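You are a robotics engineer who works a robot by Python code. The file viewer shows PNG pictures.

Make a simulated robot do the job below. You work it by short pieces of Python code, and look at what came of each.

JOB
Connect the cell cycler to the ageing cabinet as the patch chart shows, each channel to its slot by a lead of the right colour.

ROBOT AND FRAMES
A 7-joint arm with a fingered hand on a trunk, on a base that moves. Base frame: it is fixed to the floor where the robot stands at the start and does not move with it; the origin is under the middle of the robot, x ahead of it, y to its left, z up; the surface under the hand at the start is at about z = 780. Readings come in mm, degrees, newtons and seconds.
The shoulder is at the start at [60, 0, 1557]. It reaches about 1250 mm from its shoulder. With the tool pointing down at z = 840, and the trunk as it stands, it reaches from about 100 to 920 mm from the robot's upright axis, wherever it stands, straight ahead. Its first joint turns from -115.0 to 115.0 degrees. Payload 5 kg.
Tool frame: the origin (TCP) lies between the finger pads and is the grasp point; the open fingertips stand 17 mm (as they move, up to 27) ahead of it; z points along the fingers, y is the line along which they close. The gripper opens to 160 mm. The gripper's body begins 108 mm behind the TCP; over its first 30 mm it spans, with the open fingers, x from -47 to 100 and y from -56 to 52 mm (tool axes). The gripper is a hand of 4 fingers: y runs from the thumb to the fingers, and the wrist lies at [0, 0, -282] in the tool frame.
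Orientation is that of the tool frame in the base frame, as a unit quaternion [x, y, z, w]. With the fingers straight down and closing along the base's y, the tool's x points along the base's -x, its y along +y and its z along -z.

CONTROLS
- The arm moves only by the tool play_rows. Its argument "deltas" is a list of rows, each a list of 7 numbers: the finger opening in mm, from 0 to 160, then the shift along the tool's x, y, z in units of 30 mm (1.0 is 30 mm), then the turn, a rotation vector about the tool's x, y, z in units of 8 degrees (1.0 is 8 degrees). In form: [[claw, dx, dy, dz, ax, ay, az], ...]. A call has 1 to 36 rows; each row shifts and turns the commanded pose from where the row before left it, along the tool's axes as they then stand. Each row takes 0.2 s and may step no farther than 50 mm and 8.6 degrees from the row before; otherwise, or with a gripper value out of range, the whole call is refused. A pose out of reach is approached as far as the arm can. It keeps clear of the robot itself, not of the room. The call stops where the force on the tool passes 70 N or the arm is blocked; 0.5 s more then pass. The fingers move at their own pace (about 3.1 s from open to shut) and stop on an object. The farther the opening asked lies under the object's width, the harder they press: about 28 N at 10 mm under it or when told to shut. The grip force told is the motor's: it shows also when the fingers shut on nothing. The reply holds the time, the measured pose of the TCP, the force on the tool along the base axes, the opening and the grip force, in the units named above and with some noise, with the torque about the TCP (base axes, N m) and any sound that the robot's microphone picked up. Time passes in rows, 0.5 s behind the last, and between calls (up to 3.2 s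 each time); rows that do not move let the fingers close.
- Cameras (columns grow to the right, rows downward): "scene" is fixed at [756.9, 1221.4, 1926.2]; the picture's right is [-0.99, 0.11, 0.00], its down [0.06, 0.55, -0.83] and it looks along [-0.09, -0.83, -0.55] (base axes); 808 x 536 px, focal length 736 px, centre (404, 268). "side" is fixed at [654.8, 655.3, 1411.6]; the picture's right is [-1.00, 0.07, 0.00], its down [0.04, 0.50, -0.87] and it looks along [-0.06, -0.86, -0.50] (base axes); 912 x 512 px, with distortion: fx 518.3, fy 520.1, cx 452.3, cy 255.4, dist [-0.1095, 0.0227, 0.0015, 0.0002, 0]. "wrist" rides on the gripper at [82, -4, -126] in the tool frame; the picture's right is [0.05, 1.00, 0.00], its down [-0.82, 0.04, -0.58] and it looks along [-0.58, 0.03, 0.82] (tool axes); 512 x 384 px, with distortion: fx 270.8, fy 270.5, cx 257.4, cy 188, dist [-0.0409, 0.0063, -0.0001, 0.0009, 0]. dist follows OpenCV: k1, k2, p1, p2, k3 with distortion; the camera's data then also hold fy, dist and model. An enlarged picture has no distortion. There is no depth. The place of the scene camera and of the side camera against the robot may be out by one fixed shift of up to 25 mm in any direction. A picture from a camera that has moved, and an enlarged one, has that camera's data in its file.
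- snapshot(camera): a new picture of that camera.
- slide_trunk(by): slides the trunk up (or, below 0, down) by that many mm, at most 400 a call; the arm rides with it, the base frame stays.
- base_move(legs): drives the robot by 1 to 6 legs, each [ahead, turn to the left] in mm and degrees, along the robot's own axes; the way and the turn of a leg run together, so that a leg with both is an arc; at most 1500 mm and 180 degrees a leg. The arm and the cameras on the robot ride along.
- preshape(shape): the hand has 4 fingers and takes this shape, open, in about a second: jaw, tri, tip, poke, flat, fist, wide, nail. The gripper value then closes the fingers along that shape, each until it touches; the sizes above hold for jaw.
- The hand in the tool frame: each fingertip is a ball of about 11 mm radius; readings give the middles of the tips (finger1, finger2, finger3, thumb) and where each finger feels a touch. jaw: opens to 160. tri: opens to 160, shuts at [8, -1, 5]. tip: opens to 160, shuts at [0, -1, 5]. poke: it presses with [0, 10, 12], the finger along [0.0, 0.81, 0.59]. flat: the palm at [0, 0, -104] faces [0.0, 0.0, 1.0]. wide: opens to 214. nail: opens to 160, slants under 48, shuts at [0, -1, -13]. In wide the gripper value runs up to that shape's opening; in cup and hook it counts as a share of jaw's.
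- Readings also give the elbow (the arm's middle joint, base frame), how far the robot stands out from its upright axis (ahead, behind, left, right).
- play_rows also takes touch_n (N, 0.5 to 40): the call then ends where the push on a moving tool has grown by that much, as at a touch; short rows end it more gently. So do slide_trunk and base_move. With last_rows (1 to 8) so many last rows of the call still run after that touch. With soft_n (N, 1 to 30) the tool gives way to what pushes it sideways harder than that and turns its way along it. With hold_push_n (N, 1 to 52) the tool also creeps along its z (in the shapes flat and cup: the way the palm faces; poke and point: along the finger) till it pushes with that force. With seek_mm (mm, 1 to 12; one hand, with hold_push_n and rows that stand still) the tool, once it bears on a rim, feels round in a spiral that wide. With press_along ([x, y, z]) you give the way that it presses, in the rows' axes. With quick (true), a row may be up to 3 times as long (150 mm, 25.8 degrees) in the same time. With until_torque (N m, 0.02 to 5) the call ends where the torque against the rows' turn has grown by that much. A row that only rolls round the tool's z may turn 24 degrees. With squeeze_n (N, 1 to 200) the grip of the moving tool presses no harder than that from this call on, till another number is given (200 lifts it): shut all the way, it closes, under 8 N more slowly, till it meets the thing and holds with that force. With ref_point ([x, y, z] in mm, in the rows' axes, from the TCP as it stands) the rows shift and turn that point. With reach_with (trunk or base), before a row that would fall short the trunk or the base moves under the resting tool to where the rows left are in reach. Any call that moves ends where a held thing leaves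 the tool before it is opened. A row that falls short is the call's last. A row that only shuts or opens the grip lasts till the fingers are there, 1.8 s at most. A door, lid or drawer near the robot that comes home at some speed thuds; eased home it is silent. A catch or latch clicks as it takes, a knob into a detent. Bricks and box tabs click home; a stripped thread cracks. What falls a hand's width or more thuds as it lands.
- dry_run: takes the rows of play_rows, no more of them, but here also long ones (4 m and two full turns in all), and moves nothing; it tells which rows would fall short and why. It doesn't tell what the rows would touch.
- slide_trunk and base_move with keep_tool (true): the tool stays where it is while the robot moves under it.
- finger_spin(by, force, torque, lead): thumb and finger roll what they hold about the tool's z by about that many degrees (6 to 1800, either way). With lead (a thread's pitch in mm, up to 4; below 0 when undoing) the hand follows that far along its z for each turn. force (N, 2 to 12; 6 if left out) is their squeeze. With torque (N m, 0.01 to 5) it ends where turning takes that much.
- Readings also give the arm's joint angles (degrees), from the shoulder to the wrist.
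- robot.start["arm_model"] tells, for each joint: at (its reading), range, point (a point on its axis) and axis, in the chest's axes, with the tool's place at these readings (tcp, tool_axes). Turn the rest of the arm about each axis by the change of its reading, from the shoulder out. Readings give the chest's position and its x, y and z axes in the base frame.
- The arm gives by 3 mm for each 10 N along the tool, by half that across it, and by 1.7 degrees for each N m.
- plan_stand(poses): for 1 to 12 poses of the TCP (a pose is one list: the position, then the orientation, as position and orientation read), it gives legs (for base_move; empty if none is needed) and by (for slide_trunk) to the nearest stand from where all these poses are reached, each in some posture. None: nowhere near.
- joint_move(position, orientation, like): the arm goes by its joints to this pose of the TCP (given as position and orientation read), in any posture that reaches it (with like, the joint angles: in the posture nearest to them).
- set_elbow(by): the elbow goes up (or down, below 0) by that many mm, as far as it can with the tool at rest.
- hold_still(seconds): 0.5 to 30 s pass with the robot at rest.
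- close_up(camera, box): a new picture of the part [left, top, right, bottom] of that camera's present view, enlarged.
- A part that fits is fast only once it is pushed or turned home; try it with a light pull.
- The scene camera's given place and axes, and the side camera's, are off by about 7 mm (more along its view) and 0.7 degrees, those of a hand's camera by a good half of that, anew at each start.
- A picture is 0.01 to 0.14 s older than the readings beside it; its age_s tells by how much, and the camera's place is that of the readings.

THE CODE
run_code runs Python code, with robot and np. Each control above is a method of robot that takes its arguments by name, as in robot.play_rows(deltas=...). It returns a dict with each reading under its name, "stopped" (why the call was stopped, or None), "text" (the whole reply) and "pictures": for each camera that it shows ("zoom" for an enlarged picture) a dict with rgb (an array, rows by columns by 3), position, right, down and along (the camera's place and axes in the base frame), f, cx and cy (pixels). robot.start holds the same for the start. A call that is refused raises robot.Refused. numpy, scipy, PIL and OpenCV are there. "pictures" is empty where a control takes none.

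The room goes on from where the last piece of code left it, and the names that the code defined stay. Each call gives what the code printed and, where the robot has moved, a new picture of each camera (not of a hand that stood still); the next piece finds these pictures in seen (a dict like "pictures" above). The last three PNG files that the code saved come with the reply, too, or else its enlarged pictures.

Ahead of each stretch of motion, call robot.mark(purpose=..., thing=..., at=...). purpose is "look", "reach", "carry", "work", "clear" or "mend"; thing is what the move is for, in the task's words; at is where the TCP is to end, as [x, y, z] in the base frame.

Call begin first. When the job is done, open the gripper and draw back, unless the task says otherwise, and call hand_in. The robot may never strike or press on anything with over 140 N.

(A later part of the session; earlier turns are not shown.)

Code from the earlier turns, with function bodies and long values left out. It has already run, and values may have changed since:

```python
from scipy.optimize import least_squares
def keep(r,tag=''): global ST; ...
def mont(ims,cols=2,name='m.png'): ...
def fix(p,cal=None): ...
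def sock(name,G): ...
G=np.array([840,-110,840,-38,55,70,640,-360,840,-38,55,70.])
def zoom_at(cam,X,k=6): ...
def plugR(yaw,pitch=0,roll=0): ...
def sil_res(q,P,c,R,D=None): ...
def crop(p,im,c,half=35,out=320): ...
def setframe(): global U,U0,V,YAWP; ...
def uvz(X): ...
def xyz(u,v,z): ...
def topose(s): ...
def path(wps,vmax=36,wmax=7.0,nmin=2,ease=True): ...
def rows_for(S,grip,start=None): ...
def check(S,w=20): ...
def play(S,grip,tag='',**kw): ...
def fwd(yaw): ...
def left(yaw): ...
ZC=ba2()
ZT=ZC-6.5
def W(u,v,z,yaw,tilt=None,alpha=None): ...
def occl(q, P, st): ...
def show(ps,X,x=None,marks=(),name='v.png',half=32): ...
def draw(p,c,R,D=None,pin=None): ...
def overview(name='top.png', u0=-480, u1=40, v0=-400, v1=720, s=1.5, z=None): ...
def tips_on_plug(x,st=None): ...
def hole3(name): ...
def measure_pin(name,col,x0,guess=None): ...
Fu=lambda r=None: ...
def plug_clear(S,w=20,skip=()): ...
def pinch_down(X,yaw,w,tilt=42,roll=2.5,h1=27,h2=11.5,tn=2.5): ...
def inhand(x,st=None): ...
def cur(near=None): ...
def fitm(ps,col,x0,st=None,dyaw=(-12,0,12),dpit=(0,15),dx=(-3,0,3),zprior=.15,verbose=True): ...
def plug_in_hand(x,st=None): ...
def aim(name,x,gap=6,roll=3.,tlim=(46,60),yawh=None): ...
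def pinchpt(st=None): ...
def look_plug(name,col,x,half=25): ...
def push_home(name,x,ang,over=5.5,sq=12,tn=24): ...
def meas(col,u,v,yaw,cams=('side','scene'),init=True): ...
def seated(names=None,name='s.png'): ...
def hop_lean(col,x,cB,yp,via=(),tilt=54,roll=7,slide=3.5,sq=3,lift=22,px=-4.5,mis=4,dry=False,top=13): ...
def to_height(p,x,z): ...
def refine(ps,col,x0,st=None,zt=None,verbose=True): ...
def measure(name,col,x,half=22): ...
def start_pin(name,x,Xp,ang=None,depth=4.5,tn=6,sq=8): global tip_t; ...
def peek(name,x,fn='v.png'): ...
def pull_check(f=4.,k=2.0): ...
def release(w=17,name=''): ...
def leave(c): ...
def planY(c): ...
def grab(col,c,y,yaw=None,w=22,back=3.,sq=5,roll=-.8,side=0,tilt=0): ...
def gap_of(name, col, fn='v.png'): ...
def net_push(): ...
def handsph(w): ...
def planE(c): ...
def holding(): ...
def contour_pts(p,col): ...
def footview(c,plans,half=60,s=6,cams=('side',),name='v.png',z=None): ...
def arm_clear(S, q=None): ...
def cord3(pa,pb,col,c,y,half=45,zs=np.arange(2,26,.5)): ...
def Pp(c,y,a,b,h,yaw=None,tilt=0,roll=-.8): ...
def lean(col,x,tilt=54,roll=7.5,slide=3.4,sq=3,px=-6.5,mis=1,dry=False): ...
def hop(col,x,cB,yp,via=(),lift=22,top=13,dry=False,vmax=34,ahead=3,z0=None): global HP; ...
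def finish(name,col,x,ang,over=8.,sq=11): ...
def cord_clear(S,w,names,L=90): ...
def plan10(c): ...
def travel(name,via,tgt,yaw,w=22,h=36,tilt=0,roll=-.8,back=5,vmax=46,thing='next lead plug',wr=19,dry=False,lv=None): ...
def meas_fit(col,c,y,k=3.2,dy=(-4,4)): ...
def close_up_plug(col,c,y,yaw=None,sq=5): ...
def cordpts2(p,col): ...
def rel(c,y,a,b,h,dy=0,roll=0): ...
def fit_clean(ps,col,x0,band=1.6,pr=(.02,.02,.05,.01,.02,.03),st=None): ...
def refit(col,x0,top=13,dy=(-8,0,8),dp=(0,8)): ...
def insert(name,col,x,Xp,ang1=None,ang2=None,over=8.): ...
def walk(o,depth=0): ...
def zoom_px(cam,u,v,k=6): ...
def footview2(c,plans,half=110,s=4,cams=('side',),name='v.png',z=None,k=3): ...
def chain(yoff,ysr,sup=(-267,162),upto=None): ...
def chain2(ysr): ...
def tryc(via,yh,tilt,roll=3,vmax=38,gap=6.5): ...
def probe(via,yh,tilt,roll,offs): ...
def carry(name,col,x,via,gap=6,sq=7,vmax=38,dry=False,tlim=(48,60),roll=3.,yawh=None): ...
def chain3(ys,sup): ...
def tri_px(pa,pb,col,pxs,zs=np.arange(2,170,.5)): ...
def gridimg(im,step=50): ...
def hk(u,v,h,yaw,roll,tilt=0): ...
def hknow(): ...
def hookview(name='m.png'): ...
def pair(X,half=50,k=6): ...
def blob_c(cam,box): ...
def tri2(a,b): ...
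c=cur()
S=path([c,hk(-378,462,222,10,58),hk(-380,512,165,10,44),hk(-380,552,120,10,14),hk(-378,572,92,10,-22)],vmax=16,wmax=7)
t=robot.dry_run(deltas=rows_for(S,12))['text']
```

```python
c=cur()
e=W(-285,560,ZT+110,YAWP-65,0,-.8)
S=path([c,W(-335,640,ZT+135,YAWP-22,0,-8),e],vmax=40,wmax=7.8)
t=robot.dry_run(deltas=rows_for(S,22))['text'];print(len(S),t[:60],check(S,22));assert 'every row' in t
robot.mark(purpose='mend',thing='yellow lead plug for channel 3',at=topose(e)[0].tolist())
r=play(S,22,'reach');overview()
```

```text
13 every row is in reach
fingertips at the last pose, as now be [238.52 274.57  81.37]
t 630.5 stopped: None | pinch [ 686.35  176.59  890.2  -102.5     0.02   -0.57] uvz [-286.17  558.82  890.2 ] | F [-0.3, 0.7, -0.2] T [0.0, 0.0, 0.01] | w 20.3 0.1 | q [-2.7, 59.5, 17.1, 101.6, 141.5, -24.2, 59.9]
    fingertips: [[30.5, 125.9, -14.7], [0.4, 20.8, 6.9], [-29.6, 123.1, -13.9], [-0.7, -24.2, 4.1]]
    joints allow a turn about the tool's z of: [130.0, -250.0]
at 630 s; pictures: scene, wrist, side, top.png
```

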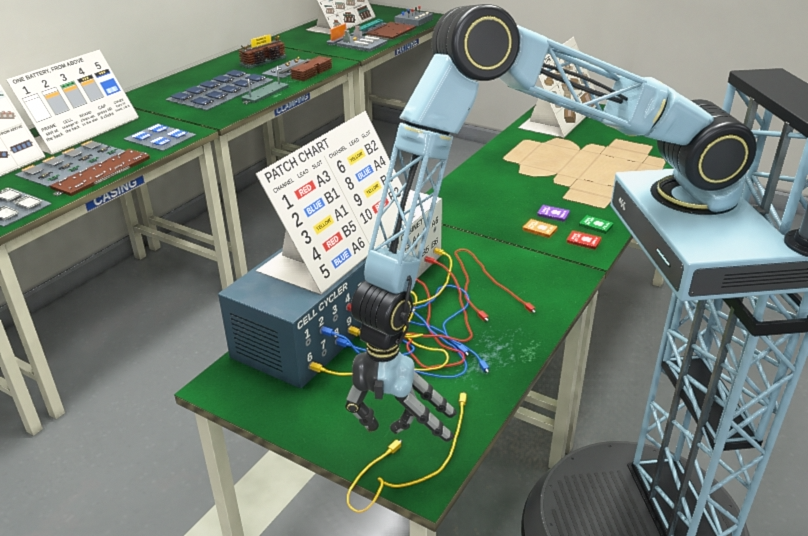

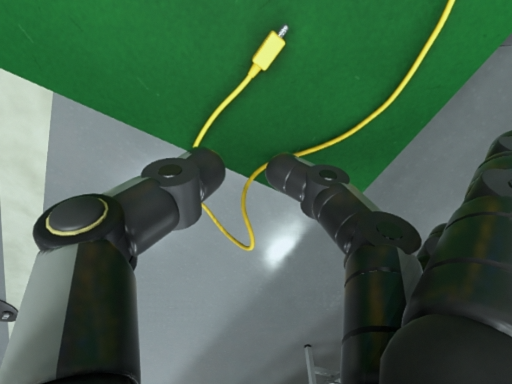

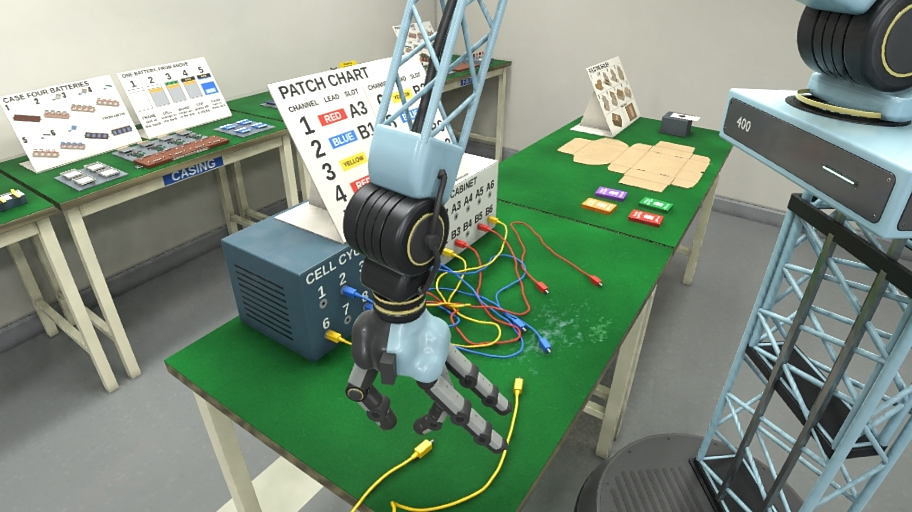

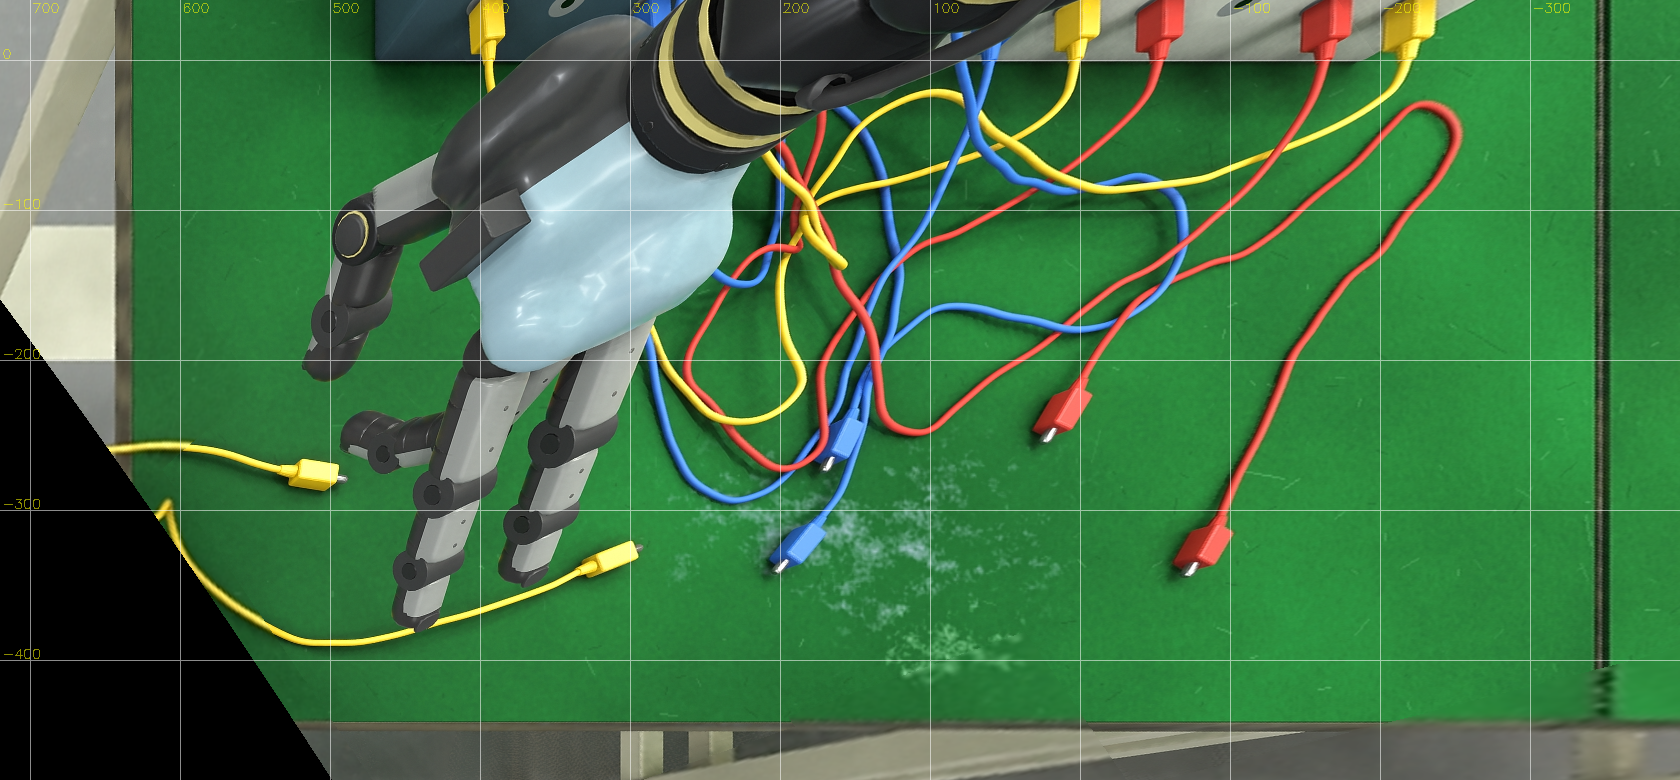

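```python
cYa,yYa,i1=meas('Y',-279,512,-97,init=False);cYb,yYb,i2=meas('Y',-333,312,-66,init=False)
xx,p=meas_fit('Y',cYa,yYa);mont(i1+i2+[crop(p,draw(p,xx[:3],plugR(*xx[3:])),xx[:3],40,400)],5,'m.png')
def sph_clear(s,H,n):
    X=sock(n,G);p,R=topose(s);P=H[:,:3]@R.T+p
    O=np.array([np.r_[X-U*d,8] for d in (7,13,20)]+[np.r_[X-U*32,3.5]]+[np.r_[X-U*d-[0,0,(d-36)**2/160],2] for d in range(40,80,6)])
    d=np.linalg.norm(P[:,None]-O[None,:,:3],axis=2)-H[:,3:4]-O[None,:,3];i,j=np.unravel_index(d.argmin(),d.shape);return round(d.min(),1),H[i,:3].round().tolist(),int(j)
F3=np.array([[-30,95,4,11],[-30,94,-10,11],[-30,91,-24,12],[-30,82,-44,12],[-30,70,-64,12.]])
for tl in (45,48,51):
  for ro in (3,8,11,14,18):
    s=W(-19.5,324,892.5,YAWP-5,tl,ro);p_,R_=topose(s);Hh=handsph(18);Ht=Hh[Hh[:,1]<0]
    print(tl,ro,'thumb-2',sph_clear(s,Ht,'2'),'f3-5',sph_clear(s,F3,'5'),'tip3',(uvz(p_+R_@F3[0,:3])-[0,0,890.4]).round(),'ext',(uvz(p_+R_@[-30,124,-14])-[0,0,890.4]).round(),'box',check([s],10).round())
```

```text
plug [664.65 135.07 787.08] -136.8 res 0.15 uvz [-278.01  512.69  787.08]
   rel yaw -99.2
plug [500.19  13.46 787.08] -106.4 res 0.13 uvz [-334.05  315.98  787.08]
   rel yaw -68.8
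refined [-277.12  513.01  787.08] above flat 0.0 yaw,pitch,roll [-97.1  19.8  -2.9] pin score 1.0
45 3 thumb-2 (np.float64(4.4), [0.0, -28.0, -8.0], 2) f3-5 (np.float64(-0.0), [-30.0, 94.0, -10.0], 7) tip3 [-50. 230. -13.] ext [-65. 203.   1.] box [ 5. 40. 98.]
45 8 thumb-2 (np.float64(1.7), [0.0, -36.0, -21.0], 3) f3-5 (np.float64(-2.7), [-30.0, 95.0, 4.0], 6) tip3 [-50. 229.  -5.] ext [-65. 204.  12.] box [ 5. 33. 97.]
45 11 thumb-2 (np.float64(-0.3), [0.0, -36.0, -21.0], 3) f3-5 (np.float64(-3.3), [-30.0, 95.0, 4.0], 6) tip3 [-50. 229.   0.] ext [-65. 204.  18.] box [ 5. 29. 96.]
45 14 thumb-2 (np.float64(-2.1), [0.0, -36.0, -21.0], 3) f3-5 (np.float64(-1.3), [-30.0, 95.0, 4.0], 5) tip3 [-50. 229.   5.] ext [-65. 205.  25.] box [ 5. 26. 95.]
45 18 thumb-2 (np.float64(-4.3), [0.0, -36.0, -21.0], 3) f3-5 (np.float64(3.5), [-30.0, 95.0, 4.0], 5) tip3 [-50. 230.  12.] ext [-65. 207.  33.] box [ 5. 23. 94.]
48 3 thumb-2 (np.float64(4.3), [0.0, -28.0, -8.0], 2) f3-5 (np.float64(-0.1), [-30.0, 94.0, -10.0], 7) tip3 [-49. 230. -14.] ext [-65. 203.  -1.] box [ 5. 41. 97.]
48 8 thumb-2 (np.float64(1.1), [0.0, -36.0, -21.0], 3) f3-5 (np.float64(-2.2), [-30.0, 95.0, 4.0], 6) tip3 [-49. 229.  -6.] ext [-65. 203.  10.] box [ 5. 34. 97.]
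48 11 thumb-2 (np.float64(-0.7), [0.0, -36.0, -21.0], 3) f3-5 (np.float64(-3.6), [-30.0, 95.0, 4.0], 5) tip3 [-49. 229.  -1.] ext [-64. 204.  16.] box [ 5. 30. 96.]
48 14 thumb-2 (np.float64(-2.4), [0.0, -36.0, -21.0], 3) f3-5 (np.float64(-2.4), [-30.0, 95.0, 4.0], 5) tip3 [-49. 229.   4.] ext [-64. 205.  23.] box [ 5. 27. 95.]
48 18 thumb-2 (np.float64(-4.5), [0.0, -36.0, -21.0], 3) f3-5 (np.float64(2.1), [-30.0, 95.0, 4.0], 5) tip3 [-49. 229.  11.] ext [-64. 207.  31.] box [ 5. 24. 94.]
51 3 thumb-2 (np.float64(3.7), [0.0, -36.0, -21.0], 3) f3-5 (np.float64(0.1), [-30.0, 94.0, -10.0], 7) tip3 [-48. 230. -15.] ext [-64. 203.  -3.] box [ 5. 42. 96.]
51 8 thumb-2 (np.float64(0.6), [0.0, -36.0, -21.0], 3) f3-5 (np.float64(-1.8), [-30.0, 95.0, 4.0], 5) tip3 [-48. 229.  -7.] ext [-64. 203.   8.] box [ 5. 35. 97.]
51 11 thumb-2 (np.float64(-1.1), [0.0, -36.0, -21.0], 3) f3-5 (np.float64(-4.0), [-30.0, 95.0, 4.0], 5) tip3 [-48. 229.  -2.] ext [-64. 204.  15.] box [ 5. 32. 96.]
51 14 thumb-2 (np.float64(-2.7), [0.0, -36.0, -21.0], 3) f3-5 (np.float64(-3.5), [-30.0, 95.0, 4.0], 5) tip3 [-48. 228.   3.] ext [-64. 204.  21.] box [ 5. 29. 95.]
51 18 thumb-2 (np.float64(-5.3), [0.0, -44.0, -33.0], 5) f3-5 (np.float64(0.9), [-30.0, 95.0, 4.0], 5) tip3 [-48. 229.  10.] ext [-64. 206.  30.] box [ 5. 26. 94.]
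at 630 s; pictures: m.png
```

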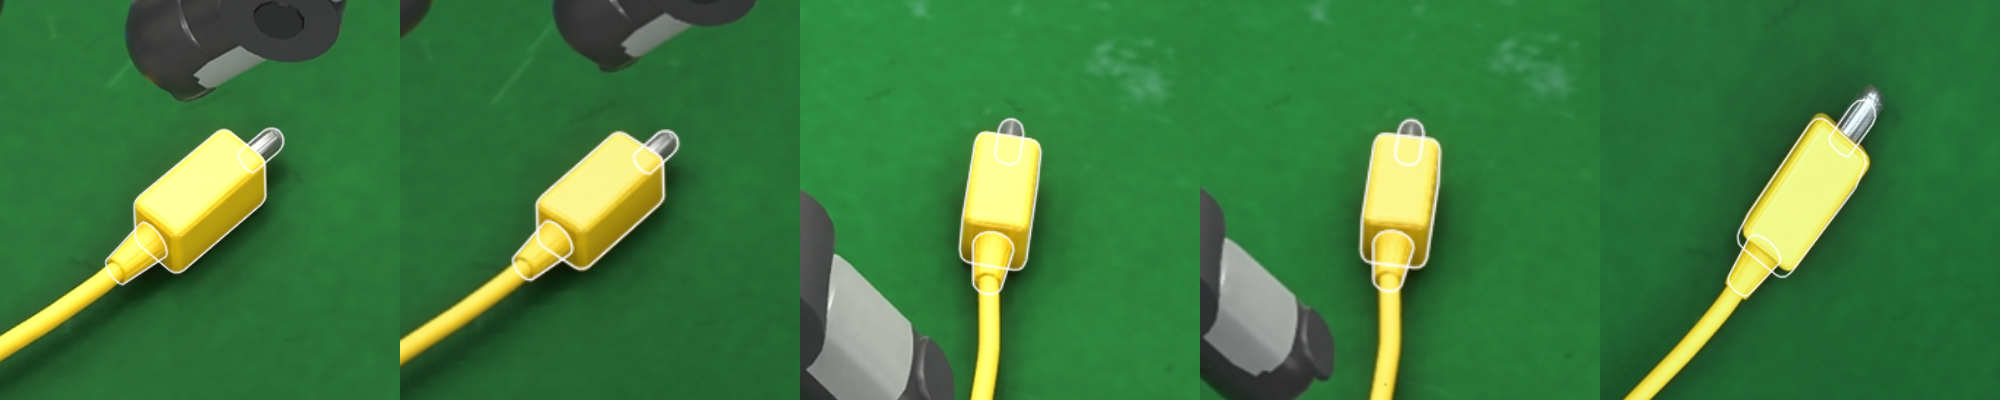

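```python
c=cur();y=yYa
w2=[c,Pp(cYa,y,-6,0,13),W(-305,410,830,YAWP-84,0,0),W(-333,312,806,YAWP-70,0,0),W(-333,312,803,YAWP-70,54,7.5),W(-220,325,900,YAWP-30,50,10),W(-20,324,893,YAWP-5,46,12)]
S2=np.vstack([path(w2[:2],vmax=60,wmax=12,ease=False),path(w2[1:4],vmax=60,wmax=12,ease=False),path(w2[3:5],vmax=140,wmax=8,ease=False),path(w2[4:],vmax=40,wmax=8,ease=False)])
t=robot.dry_run(deltas=rows_for(S2,12))['text'];print(len(S2),t.split('\n')[0][:220])
assert 'every row' in t
cYa=(cYa+np.r_[xx[:2],ZC])/2
e=Pp(cYa,y,-5.8,0,32);S=path([c,Pp(cYa,y,-9,0,55,y+5),e],vmax=34,wmax=7.8)
robot.mark(purpose='mend',thing='yellow lead plug for channel 3',at=topose(Pp(cYa,y,-5.8,0,13))[0].tolist())
r=play(S,22,'reach')
xx,p=meas_fit('Y',cYa,y);tips_on_plug(xx)
if abs(xx[3]-y)<4 and np.linalg.norm(xx[:2]-cYa[:2])<4:
    r=pinch_down(xx[:3]-fwd(xx[3])*5.6,xx[3],22,0,-.8,h1=25,h2=9,tn=2.5)
    xA=close_up_plug('Y',np.r_[xx[:2],ZC],xx[3])
```

```text
25 every row is in reach
t 632.2 stopped: None | pinch [ 669.35  139.85  811.6  -137.08   -0.07   -0.77] uvz [-277.22  519.35  811.6 ] | F [0.6, 0.8, -0.1] T [0.04, 0.0, 0.0] | w 20.3 0.1 | q [-4.1, 65.6, 11.1, 101.4, 139.7, -16.7, 94.8]
    fingertips: [[30.5, 125.9, -14.7], [0.4, 20.8, 6.9], [-29.6, 123.1, -13.9], [-0.7, -24.2, 4.1]]
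    joints allow a turn about the tool's z of: [90.0, -290.0]
refined [-278.34  512.66  787.08] above flat 0.0 yaw,pitch,roll [-99.3   2.6  -0.9] pin score 1.0
finger, thumb in plug frame [ -5.42 -21.11  22.48] [-6.2  23.79 26.64] mid [-5.81  1.34 24.56]
t 634.1 stopped: stopped in row 6: the force on the tool changed by as much as was asked; the commanded pose now lies on the row's line, as far along as the tool got | pinch [ 668.65  138.75  792.6  -136.93   -0.07   -0.77] uvz [-277.1   518.05  792.6 ] | F [-0.1, -0.9, 1.0] T [-0.01, -0.04, 0.01] | w 22.1 0.0 | q [-4.6, 67.6, 10.4, 100.1, 139.2, -15.7, 95.2]
    fingertips: [[30.5, 125.9, -14.7], [0.0, 20.7, 6.2], [-29.6, 123.1, -13.9], [-0.7, -24.2, 4.1]]
    touch: [-, [3.2, 19.1, 18.0], -, [4.3, -27.6, 19.5]]
    joints allow a turn about the tool's z of: [90.0, -290.0]
   tip heights [30.2  10.74 29.51 13.44]
t 635.4 stopped: None | pinch [ 669.07  136.83  793.3  -136.82   -0.05   -1.13] uvz [-275.59  516.79  793.3 ] | F [0.1, -1.8, 2.0] T [-0.09, -0.05, 0.0] | w 11.4 4.8 | q [-4.8, 67.6, 10.2, 100.1, 139.1, -15.6, 95.4]
    mean force: [0.74, -1.39, 3.07]
    fingertips: [[30.2, 118.3, -8.7], [0.0, 13.3, 6.4], [-30.2, 113.6, -6.2], [-0.1, -17.9, 4.5]]
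    touch: [-, [0.1, 6.1, 5.8], -, [1.0, -12.3, 10.1]]
    joints allow a turn about the tool's z of: [90.0, -290.0]
   tip heights [24.27 11.26 21.91 13.77]
holding True
refined [-275.01  512.07  787.08] above flat 0.0 yaw,pitch,roll [-98.9   4.9  -0.3] pin score 1.0
finger, thumb in plug frame [ -4.22 -14.61   5.05] [-3.94 16.53  7.74] mid [-4.08  0.96  6.39]
mismatch 0.3
at 635 s; pictures: scene, wrist, side, v.png
```

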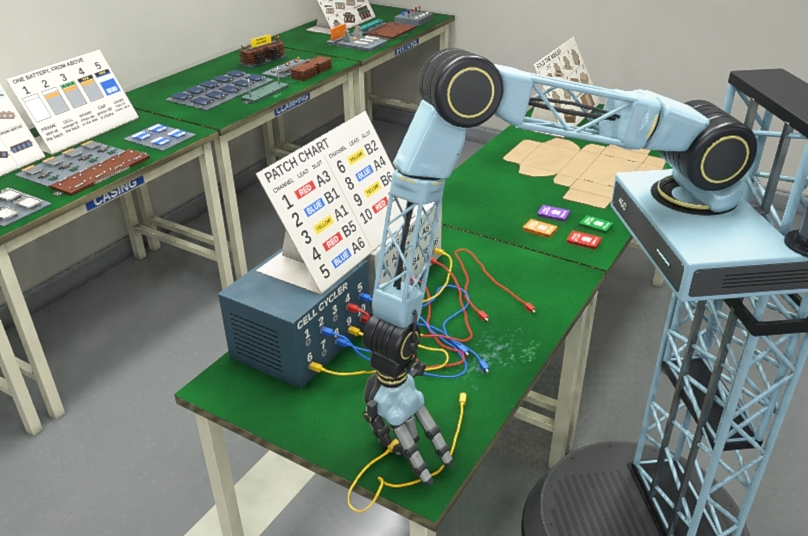

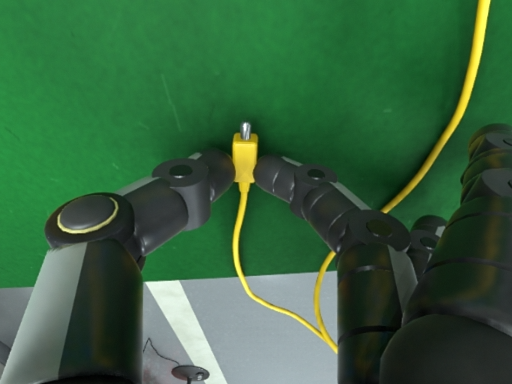

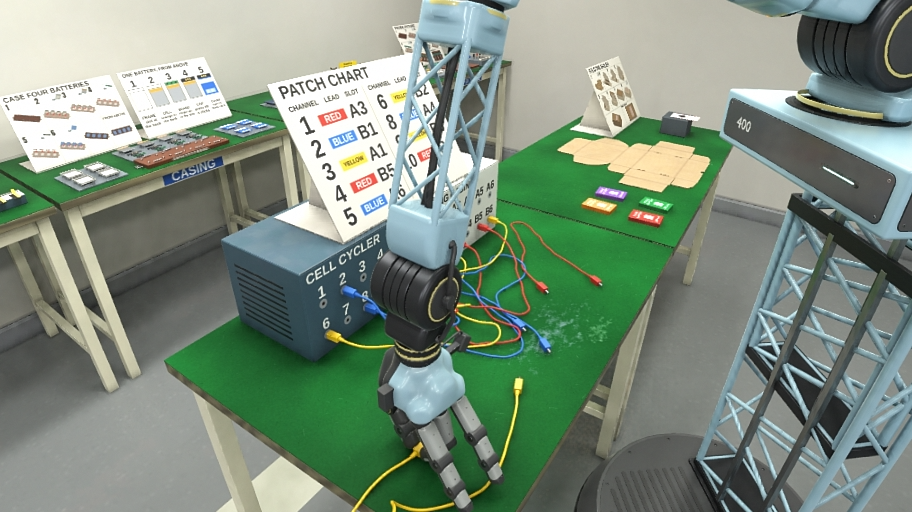

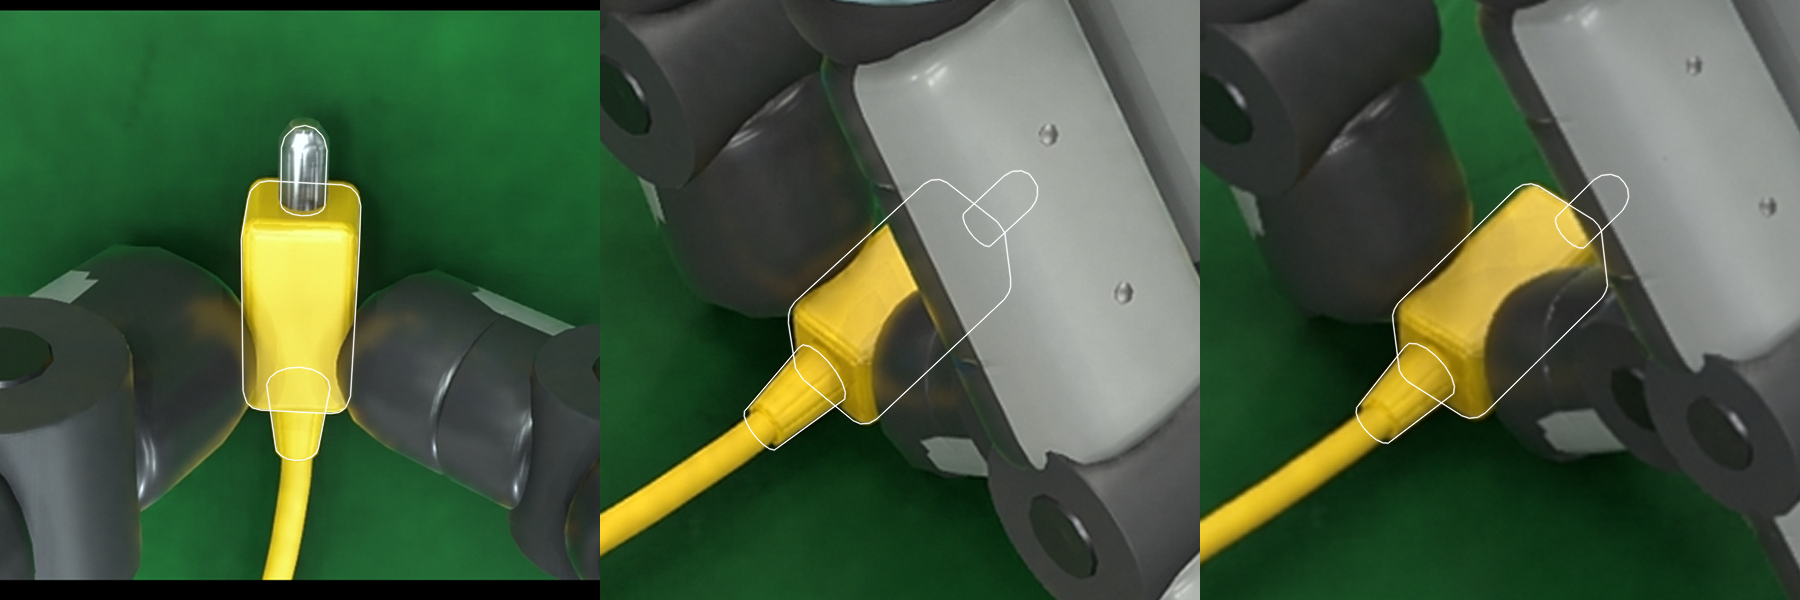

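```python
xA[4:]=0;xA[:3]+=left(xA[3])*.6;z=cur()[2]
via=[W(-296,470,z+24,YAWP-100,0,0),W(-332,395,z+28,YAWP-90,0,0),W(-341,343,z+25,YAWP-76,0,0)]
x=hop('Y',xA,cYb,YAWP-72,via=via,ahead=3.5,vmax=26)
print(x,cur(YAWP-72))
if x is not None:
    yy=cur()[3]+.3;P=pinchpt();x2=np.r_[(P+fwd(yy)*4.1)[:2],ZC+13.2,yy,0,0]
    show([zoom_at('wrist',x2[:3],3.2),zoom_at('side',x2[:3]),zoom_at('scene',x2[:3])],x2[:3],x2,half=36,name='m.png');print((x2[:3]-HP['T'])@np.c_[fwd(yy),left(yy)])
```

```text
rows 11 clear [204.86 266.45   9.2 ] plugged 186.0
t 638.1 stopped: None | pinch [ 498.     16.3   806.9  -110.11    0.      0.  ] uvz [-337.53  316.89  806.9 ] | F [-0.4, -0.7, 2.7] T [0.0, -0.04, -0.02] | w 8.9 5.2 | q [-15.9, 64.0, -13.7, 125.8, 126.1, 15.2, 82.8]
    fingertips: [[29.9, 100.3, 2.4], [0.0, 14.2, 6.9], [-30.2, 99.7, 2.6], [0.0, -17.2, 4.0]]
    touch: [-, [-0.3, 6.2, 6.1], -, [-0.1, -10.2, 9.9]]
    joints allow a turn about the tool's z of: [130.0, -270.0]
   tip heights [29.12 24.62 28.92 27.52]
refined [-335.12  312.67  800.28] above flat 13.2 yaw,pitch,roll [-72.4   6.1   2.8] pin score 0.99
finger, thumb in plug frame [ -4.23 -14.93   6.14] [-3.86 16.57  7.47] mid [-4.04  0.82  6.8 ]
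off the support (along, left) [-0.7 -1.5] z err 0.3
[ 497.33   11.49  800.28 -110.01    6.07    2.81] [ 498.     16.3   806.9  -110.11    0.      0.  ]
[-1.32 -1.04]
at 638 s; pictures: scene, wrist, side, v.png, m.png
```

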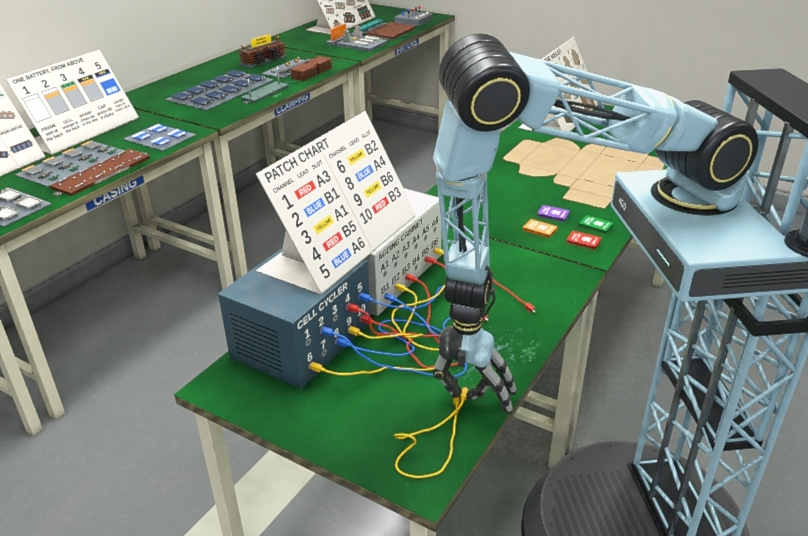

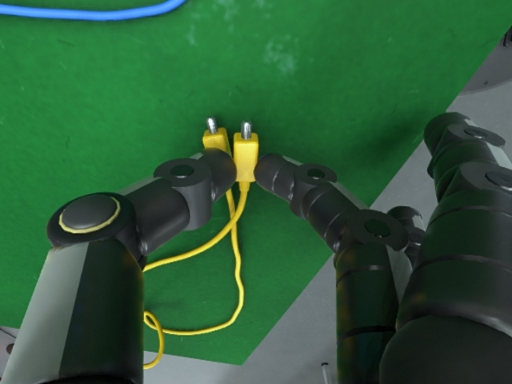

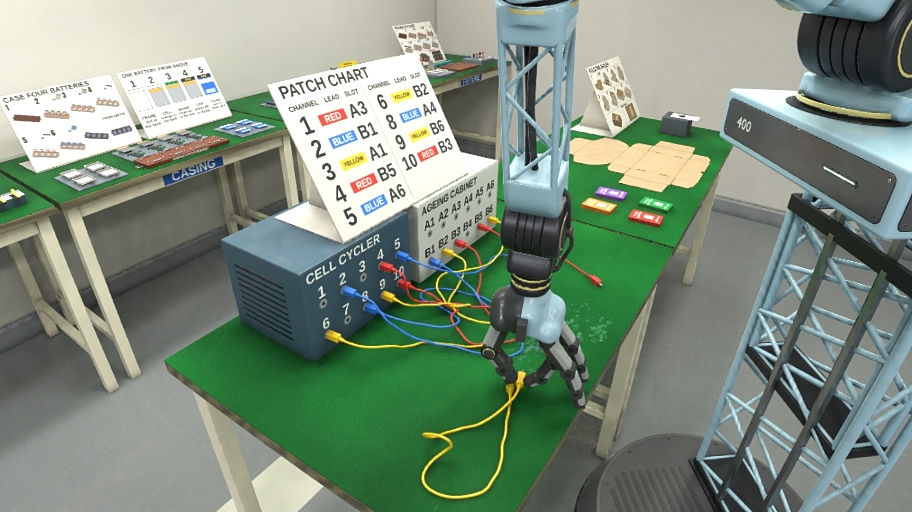

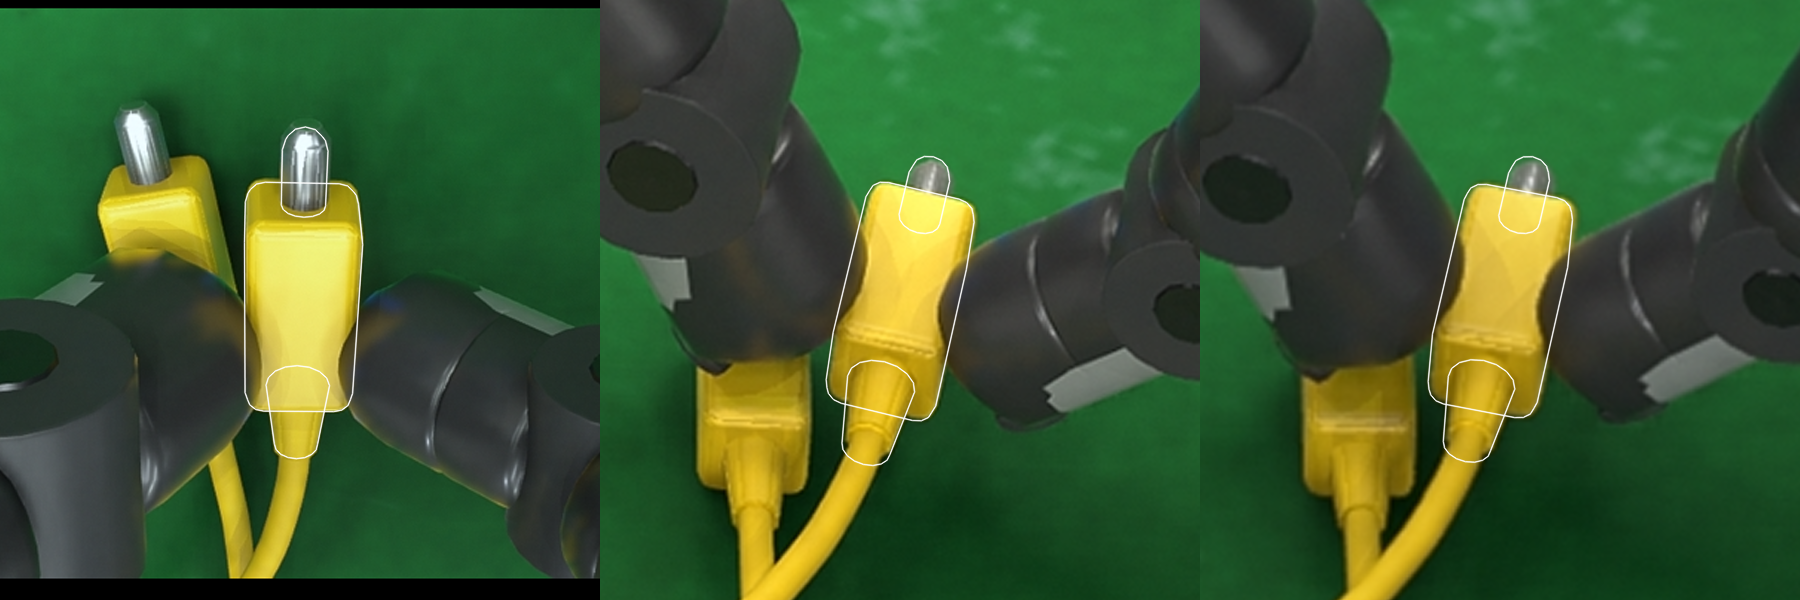

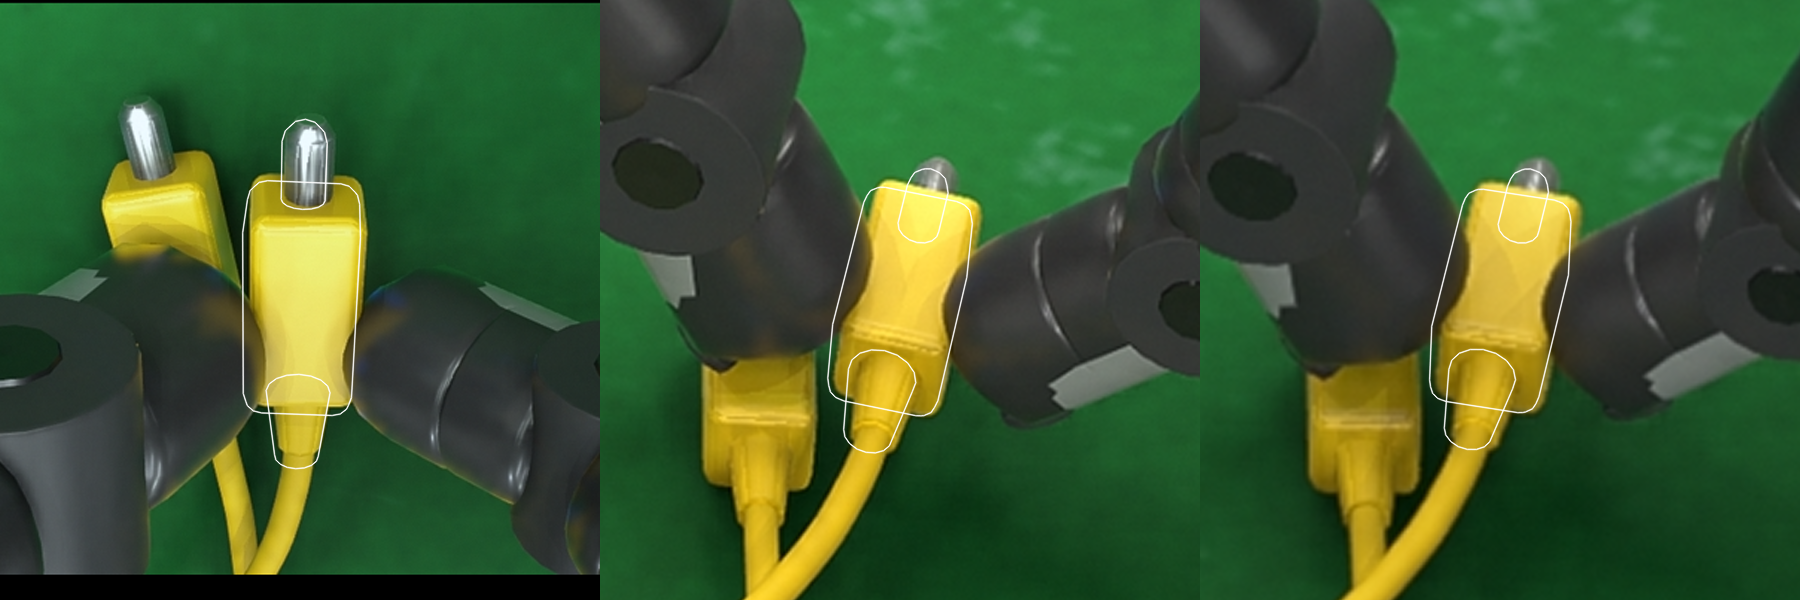

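```python
c0=x[:3]+left(x[3])*17.5-fwd(x[3])*5;c0[2]=ZC
ps=[zoom_at('side',c0),zoom_at('scene',c0),zoom_at('wrist',c0,3.2)]
best=None
for dy in (6,10,14):
    g=np.r_[c0,x[3]+dy,0,0]
# fit only outline points near the predicted support, away from the held plug
def fit_support(ps,col,g,held,tol=3.5):
    Q=[fix(p) for p in ps];CP=[]
    for q,p in zip(Q,ps):
        P=contour_pts(p,col);P=P[~occl(q,P,ST)];P=P[np.abs(sil_res(q,P,held[:3],plugR(*held[3:])))>1.5];CP.append(P)
    a=np.r_[g[:2],g[3]]
    for t in (tol,2,1,.6):
        PP=[P[np.abs(sil_res(q,P,np.r_[a[:2],ZC],plugR(a[2])))<t] for q,P in zip(Q,CP)]
        f=lambda a:np.concatenate([sil_res(q,P,np.r_[a[:2],ZC],plugR(a[2])) for q,P in zip(Q,PP) if len(P)])
        a=least_squares(f,a,loss='soft_l1',f_scale=.3).x
    print('support',uvz(np.r_[a[:2],ZC]),a[2]-YAWP,[len(P) for P in PP],np.abs(f(a)).mean());return np.r_[a[:2],ZC,a[2],0,0]
g=fit_support(ps,'Y',np.r_[c0,x[3]+10,0,0],x)
show(ps,g[:3],g,half=36);print((g[:3]-x[:3])@np.c_[fwd(x[3]),left(x[3])])
```

```text
support [-320.81  321.66  787.08] -60.42663055248284 [181, 129, 161] 0.1890077287750886
[-4.24 16.37]
at 638 s; pictures: v.png
```

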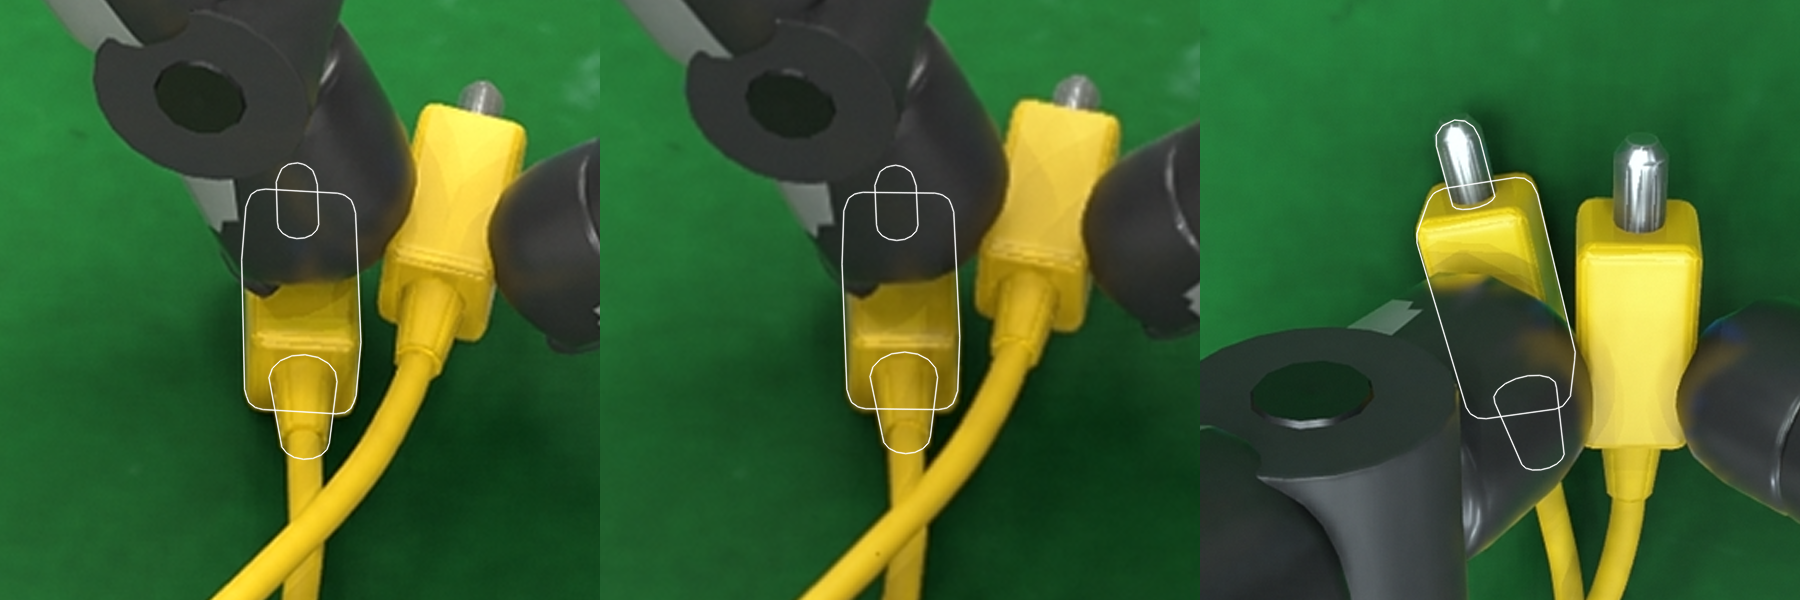

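```python
x[4:]=0;c=cur(x[3]);cYb=g[:3].copy()
via=[rel(c,x[3],0,2,7,0),rel(c,x[3],-.5,10,8,2)]
x=hop('Y',x,cYb,YAWP-68,via=via,ahead=3.5,z0=793.0,vmax=9)
yy=cur()[3]+.3;P=pinchpt();x2=np.r_[(P+fwd(yy)*4.4-left(yy)*.7)[:2],ZC+13.2,yy,0,0]
show([zoom_at('wrist',x2[:3],3.2),zoom_at('side',x2[:3]),zoom_at('scene',x2[:3])],x2[:3],x2,half=36,name='m.png');print((x2[:3]-HP['T'])@np.c_[fwd(yy),left(yy)])
```

```text
rows 6 clear [251.93 272.81  12.92] plugged 219.0
t 639.8 stopped: None | pinch [ 513.89   10.83  806.3  -105.53   -0.3     0.2 ] uvz [-321.6   322.26  806.3 ] | F [-0.6, -0.8, 3.0] T [-0.01, -0.02, 0.01] | w 9.0 5.5 | q [-13.5, 63.8, -12.4, 123.9, 121.4, 13.4, 81.3]
    fingertips: [[29.9, 100.3, 2.4], [0.1, 13.3, 6.1], [-30.2, 99.7, 2.6], [0.0, -17.2, 4.0]]
    touch: [-, [0.8, 5.7, 5.8], -, [-0.8, -6.5, 5.1]]
    joints allow a turn about the tool's z of: [130.0, -290.0]
   tip heights [28.72 24.87 28.83 26.86]
refined [-319.08  317.7   800.28] above flat 13.2 yaw,pitch,roll [-64.2 -49.6  -3.5] pin score 0.95
finger, thumb in plug frame [ -7.8  -13.47  -2.03] [-8.1  16.76  2.56] mid [-7.95  1.64  0.26]
off the support (along, left) [0.8 0.6] z err 0.0
[0.11 1.27]
at 640 s; pictures: scene, wrist, side, v.png, m.png
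```

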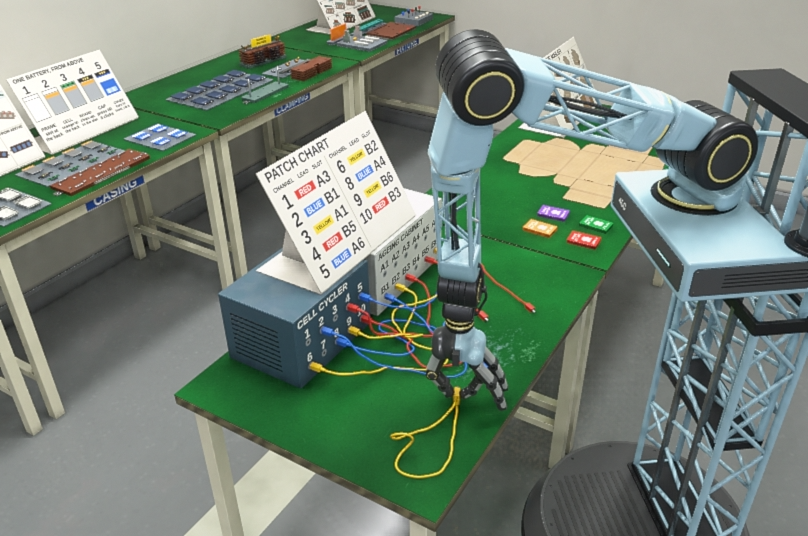

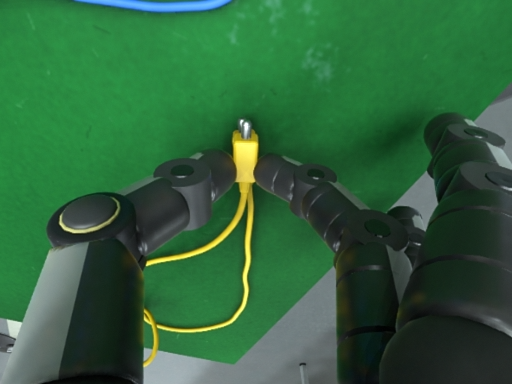

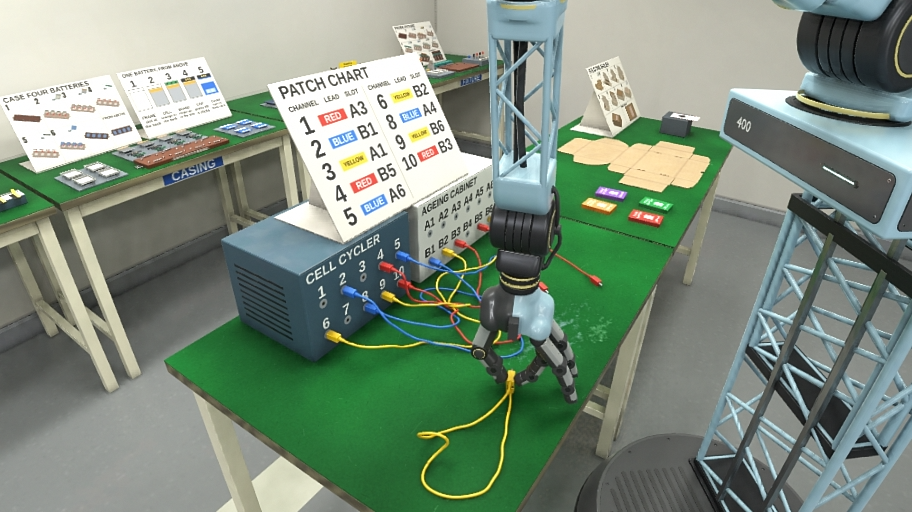

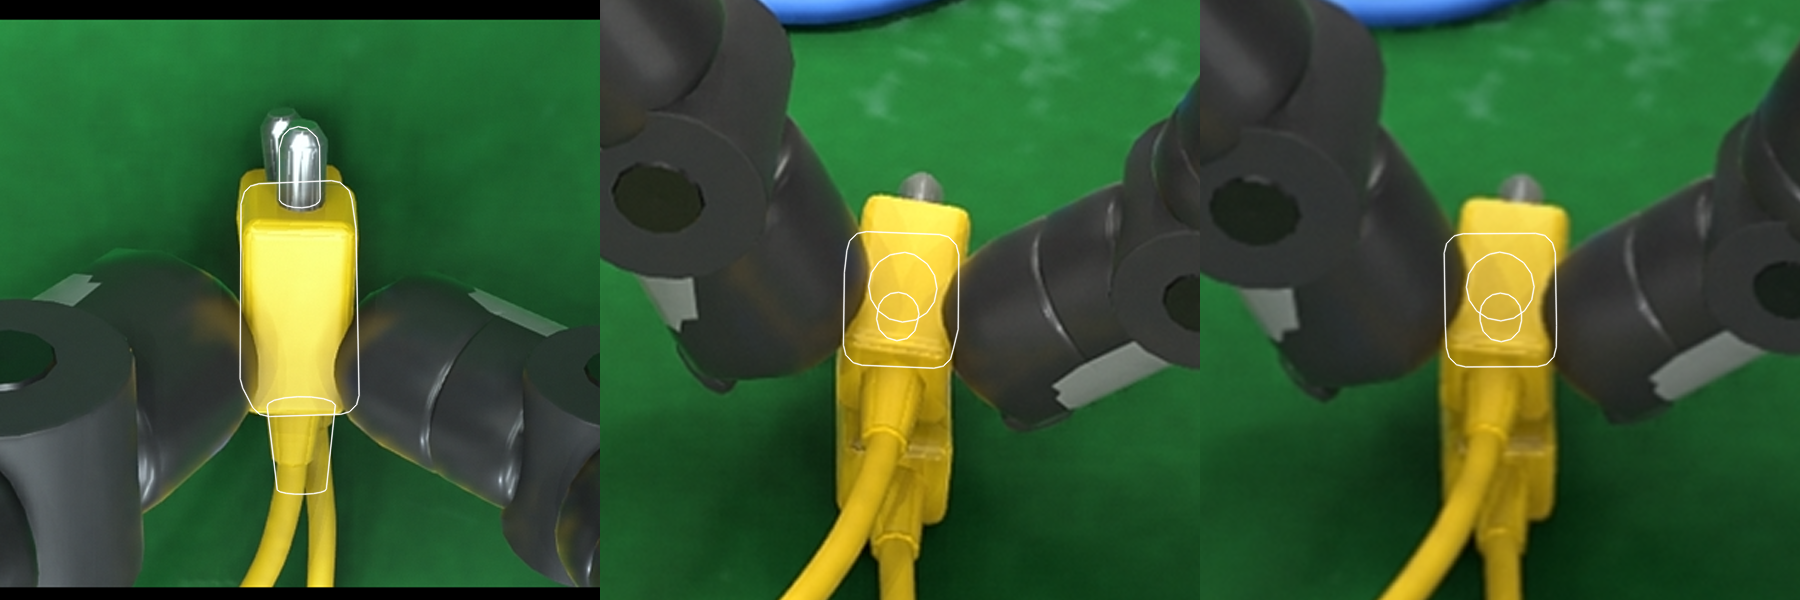

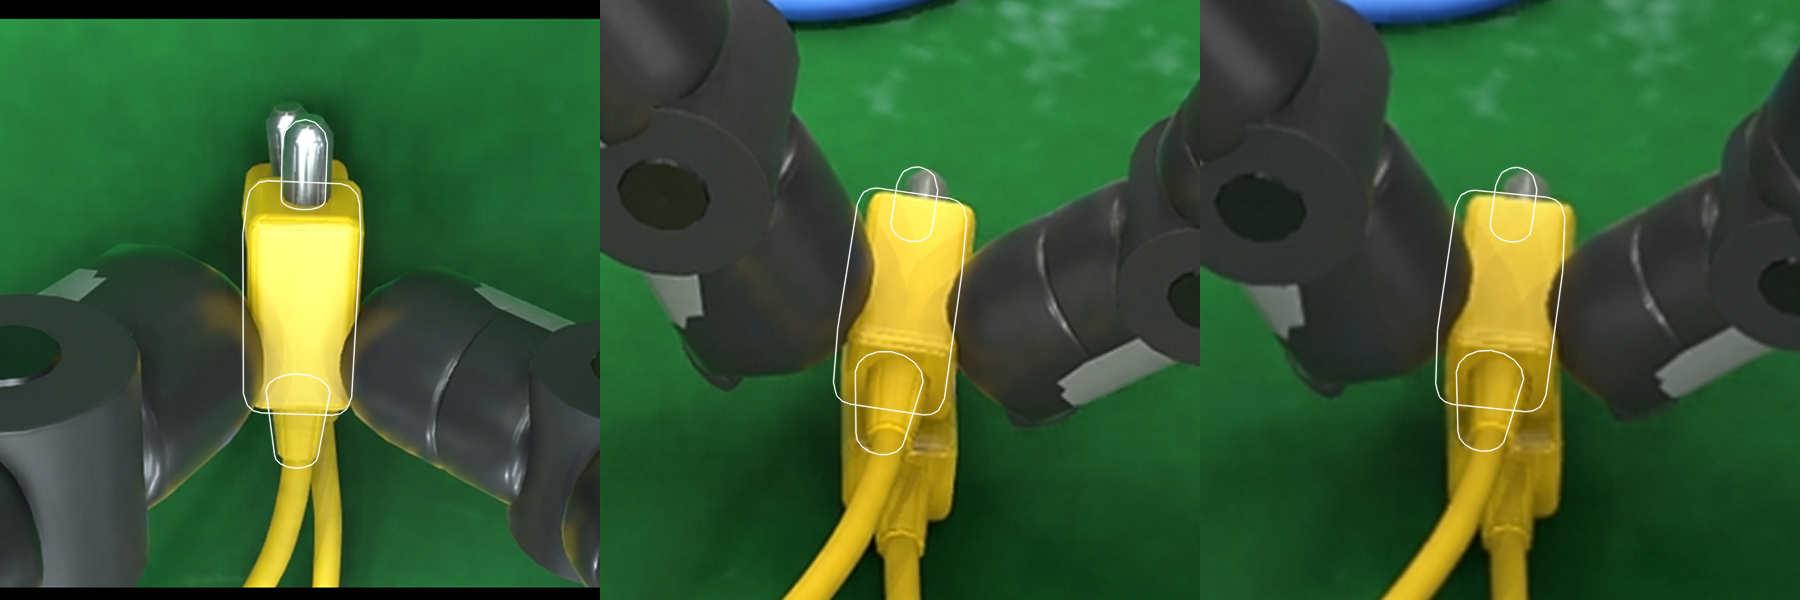

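```python
xH=x2.copy();xH[:3]-=left(yy)*1.
x=lean('Y',xH,tilt=52,px=-6.8,mis=1.5,roll=7.5,slide=3.4)
print(x,cur(x[3]))
```

```text
clear [252.69 275.66   2.18] plugged 219.0
t 641.8 stopped: None | pinch [ 514.92   13.39  801.54 -106.85   52.17    7.4 ] uvz [-322.35  324.91  801.54] | F [-0.5, -0.9, 0.5] T [-0.01, -0.04, -0.03] | w 7.9 3.0 | q [-20.6, 77.6, 2.2, 96.8, 135.3, -58.1, 77.6]
    fingertips: [[29.7, 109.9, -3.4], [0.2, 12.1, 4.8], [-30.5, 109.7, -2.7], [-0.2, -15.8, 4.4]]
    touch: [-, [0.4, 6.6, 4.7], -, [-2.5, -8.4, 3.7]]
    joints allow a turn about the tool's z of: [110.0, -260.0]
   tip heights [63.6  22.91 16.   19.25]
holding True
refined [-319.8   320.29  800.28] above flat 13.2 yaw,pitch,roll [-71.4   2.2  -7.1] pin score 0.9
finger, thumb in plug frame [ -4.8  -13.22   1.78] [-6.55 14.63  1.64] mid [-5.68  0.71  1.71]
mismatch -2.2
[ 514.12    8.17  800.28 -109.02    2.25   -7.13] [ 514.92   13.39  801.54 -106.85   52.17    7.4 ]
at 642 s; pictures: scene, wrist, side, v.png
```

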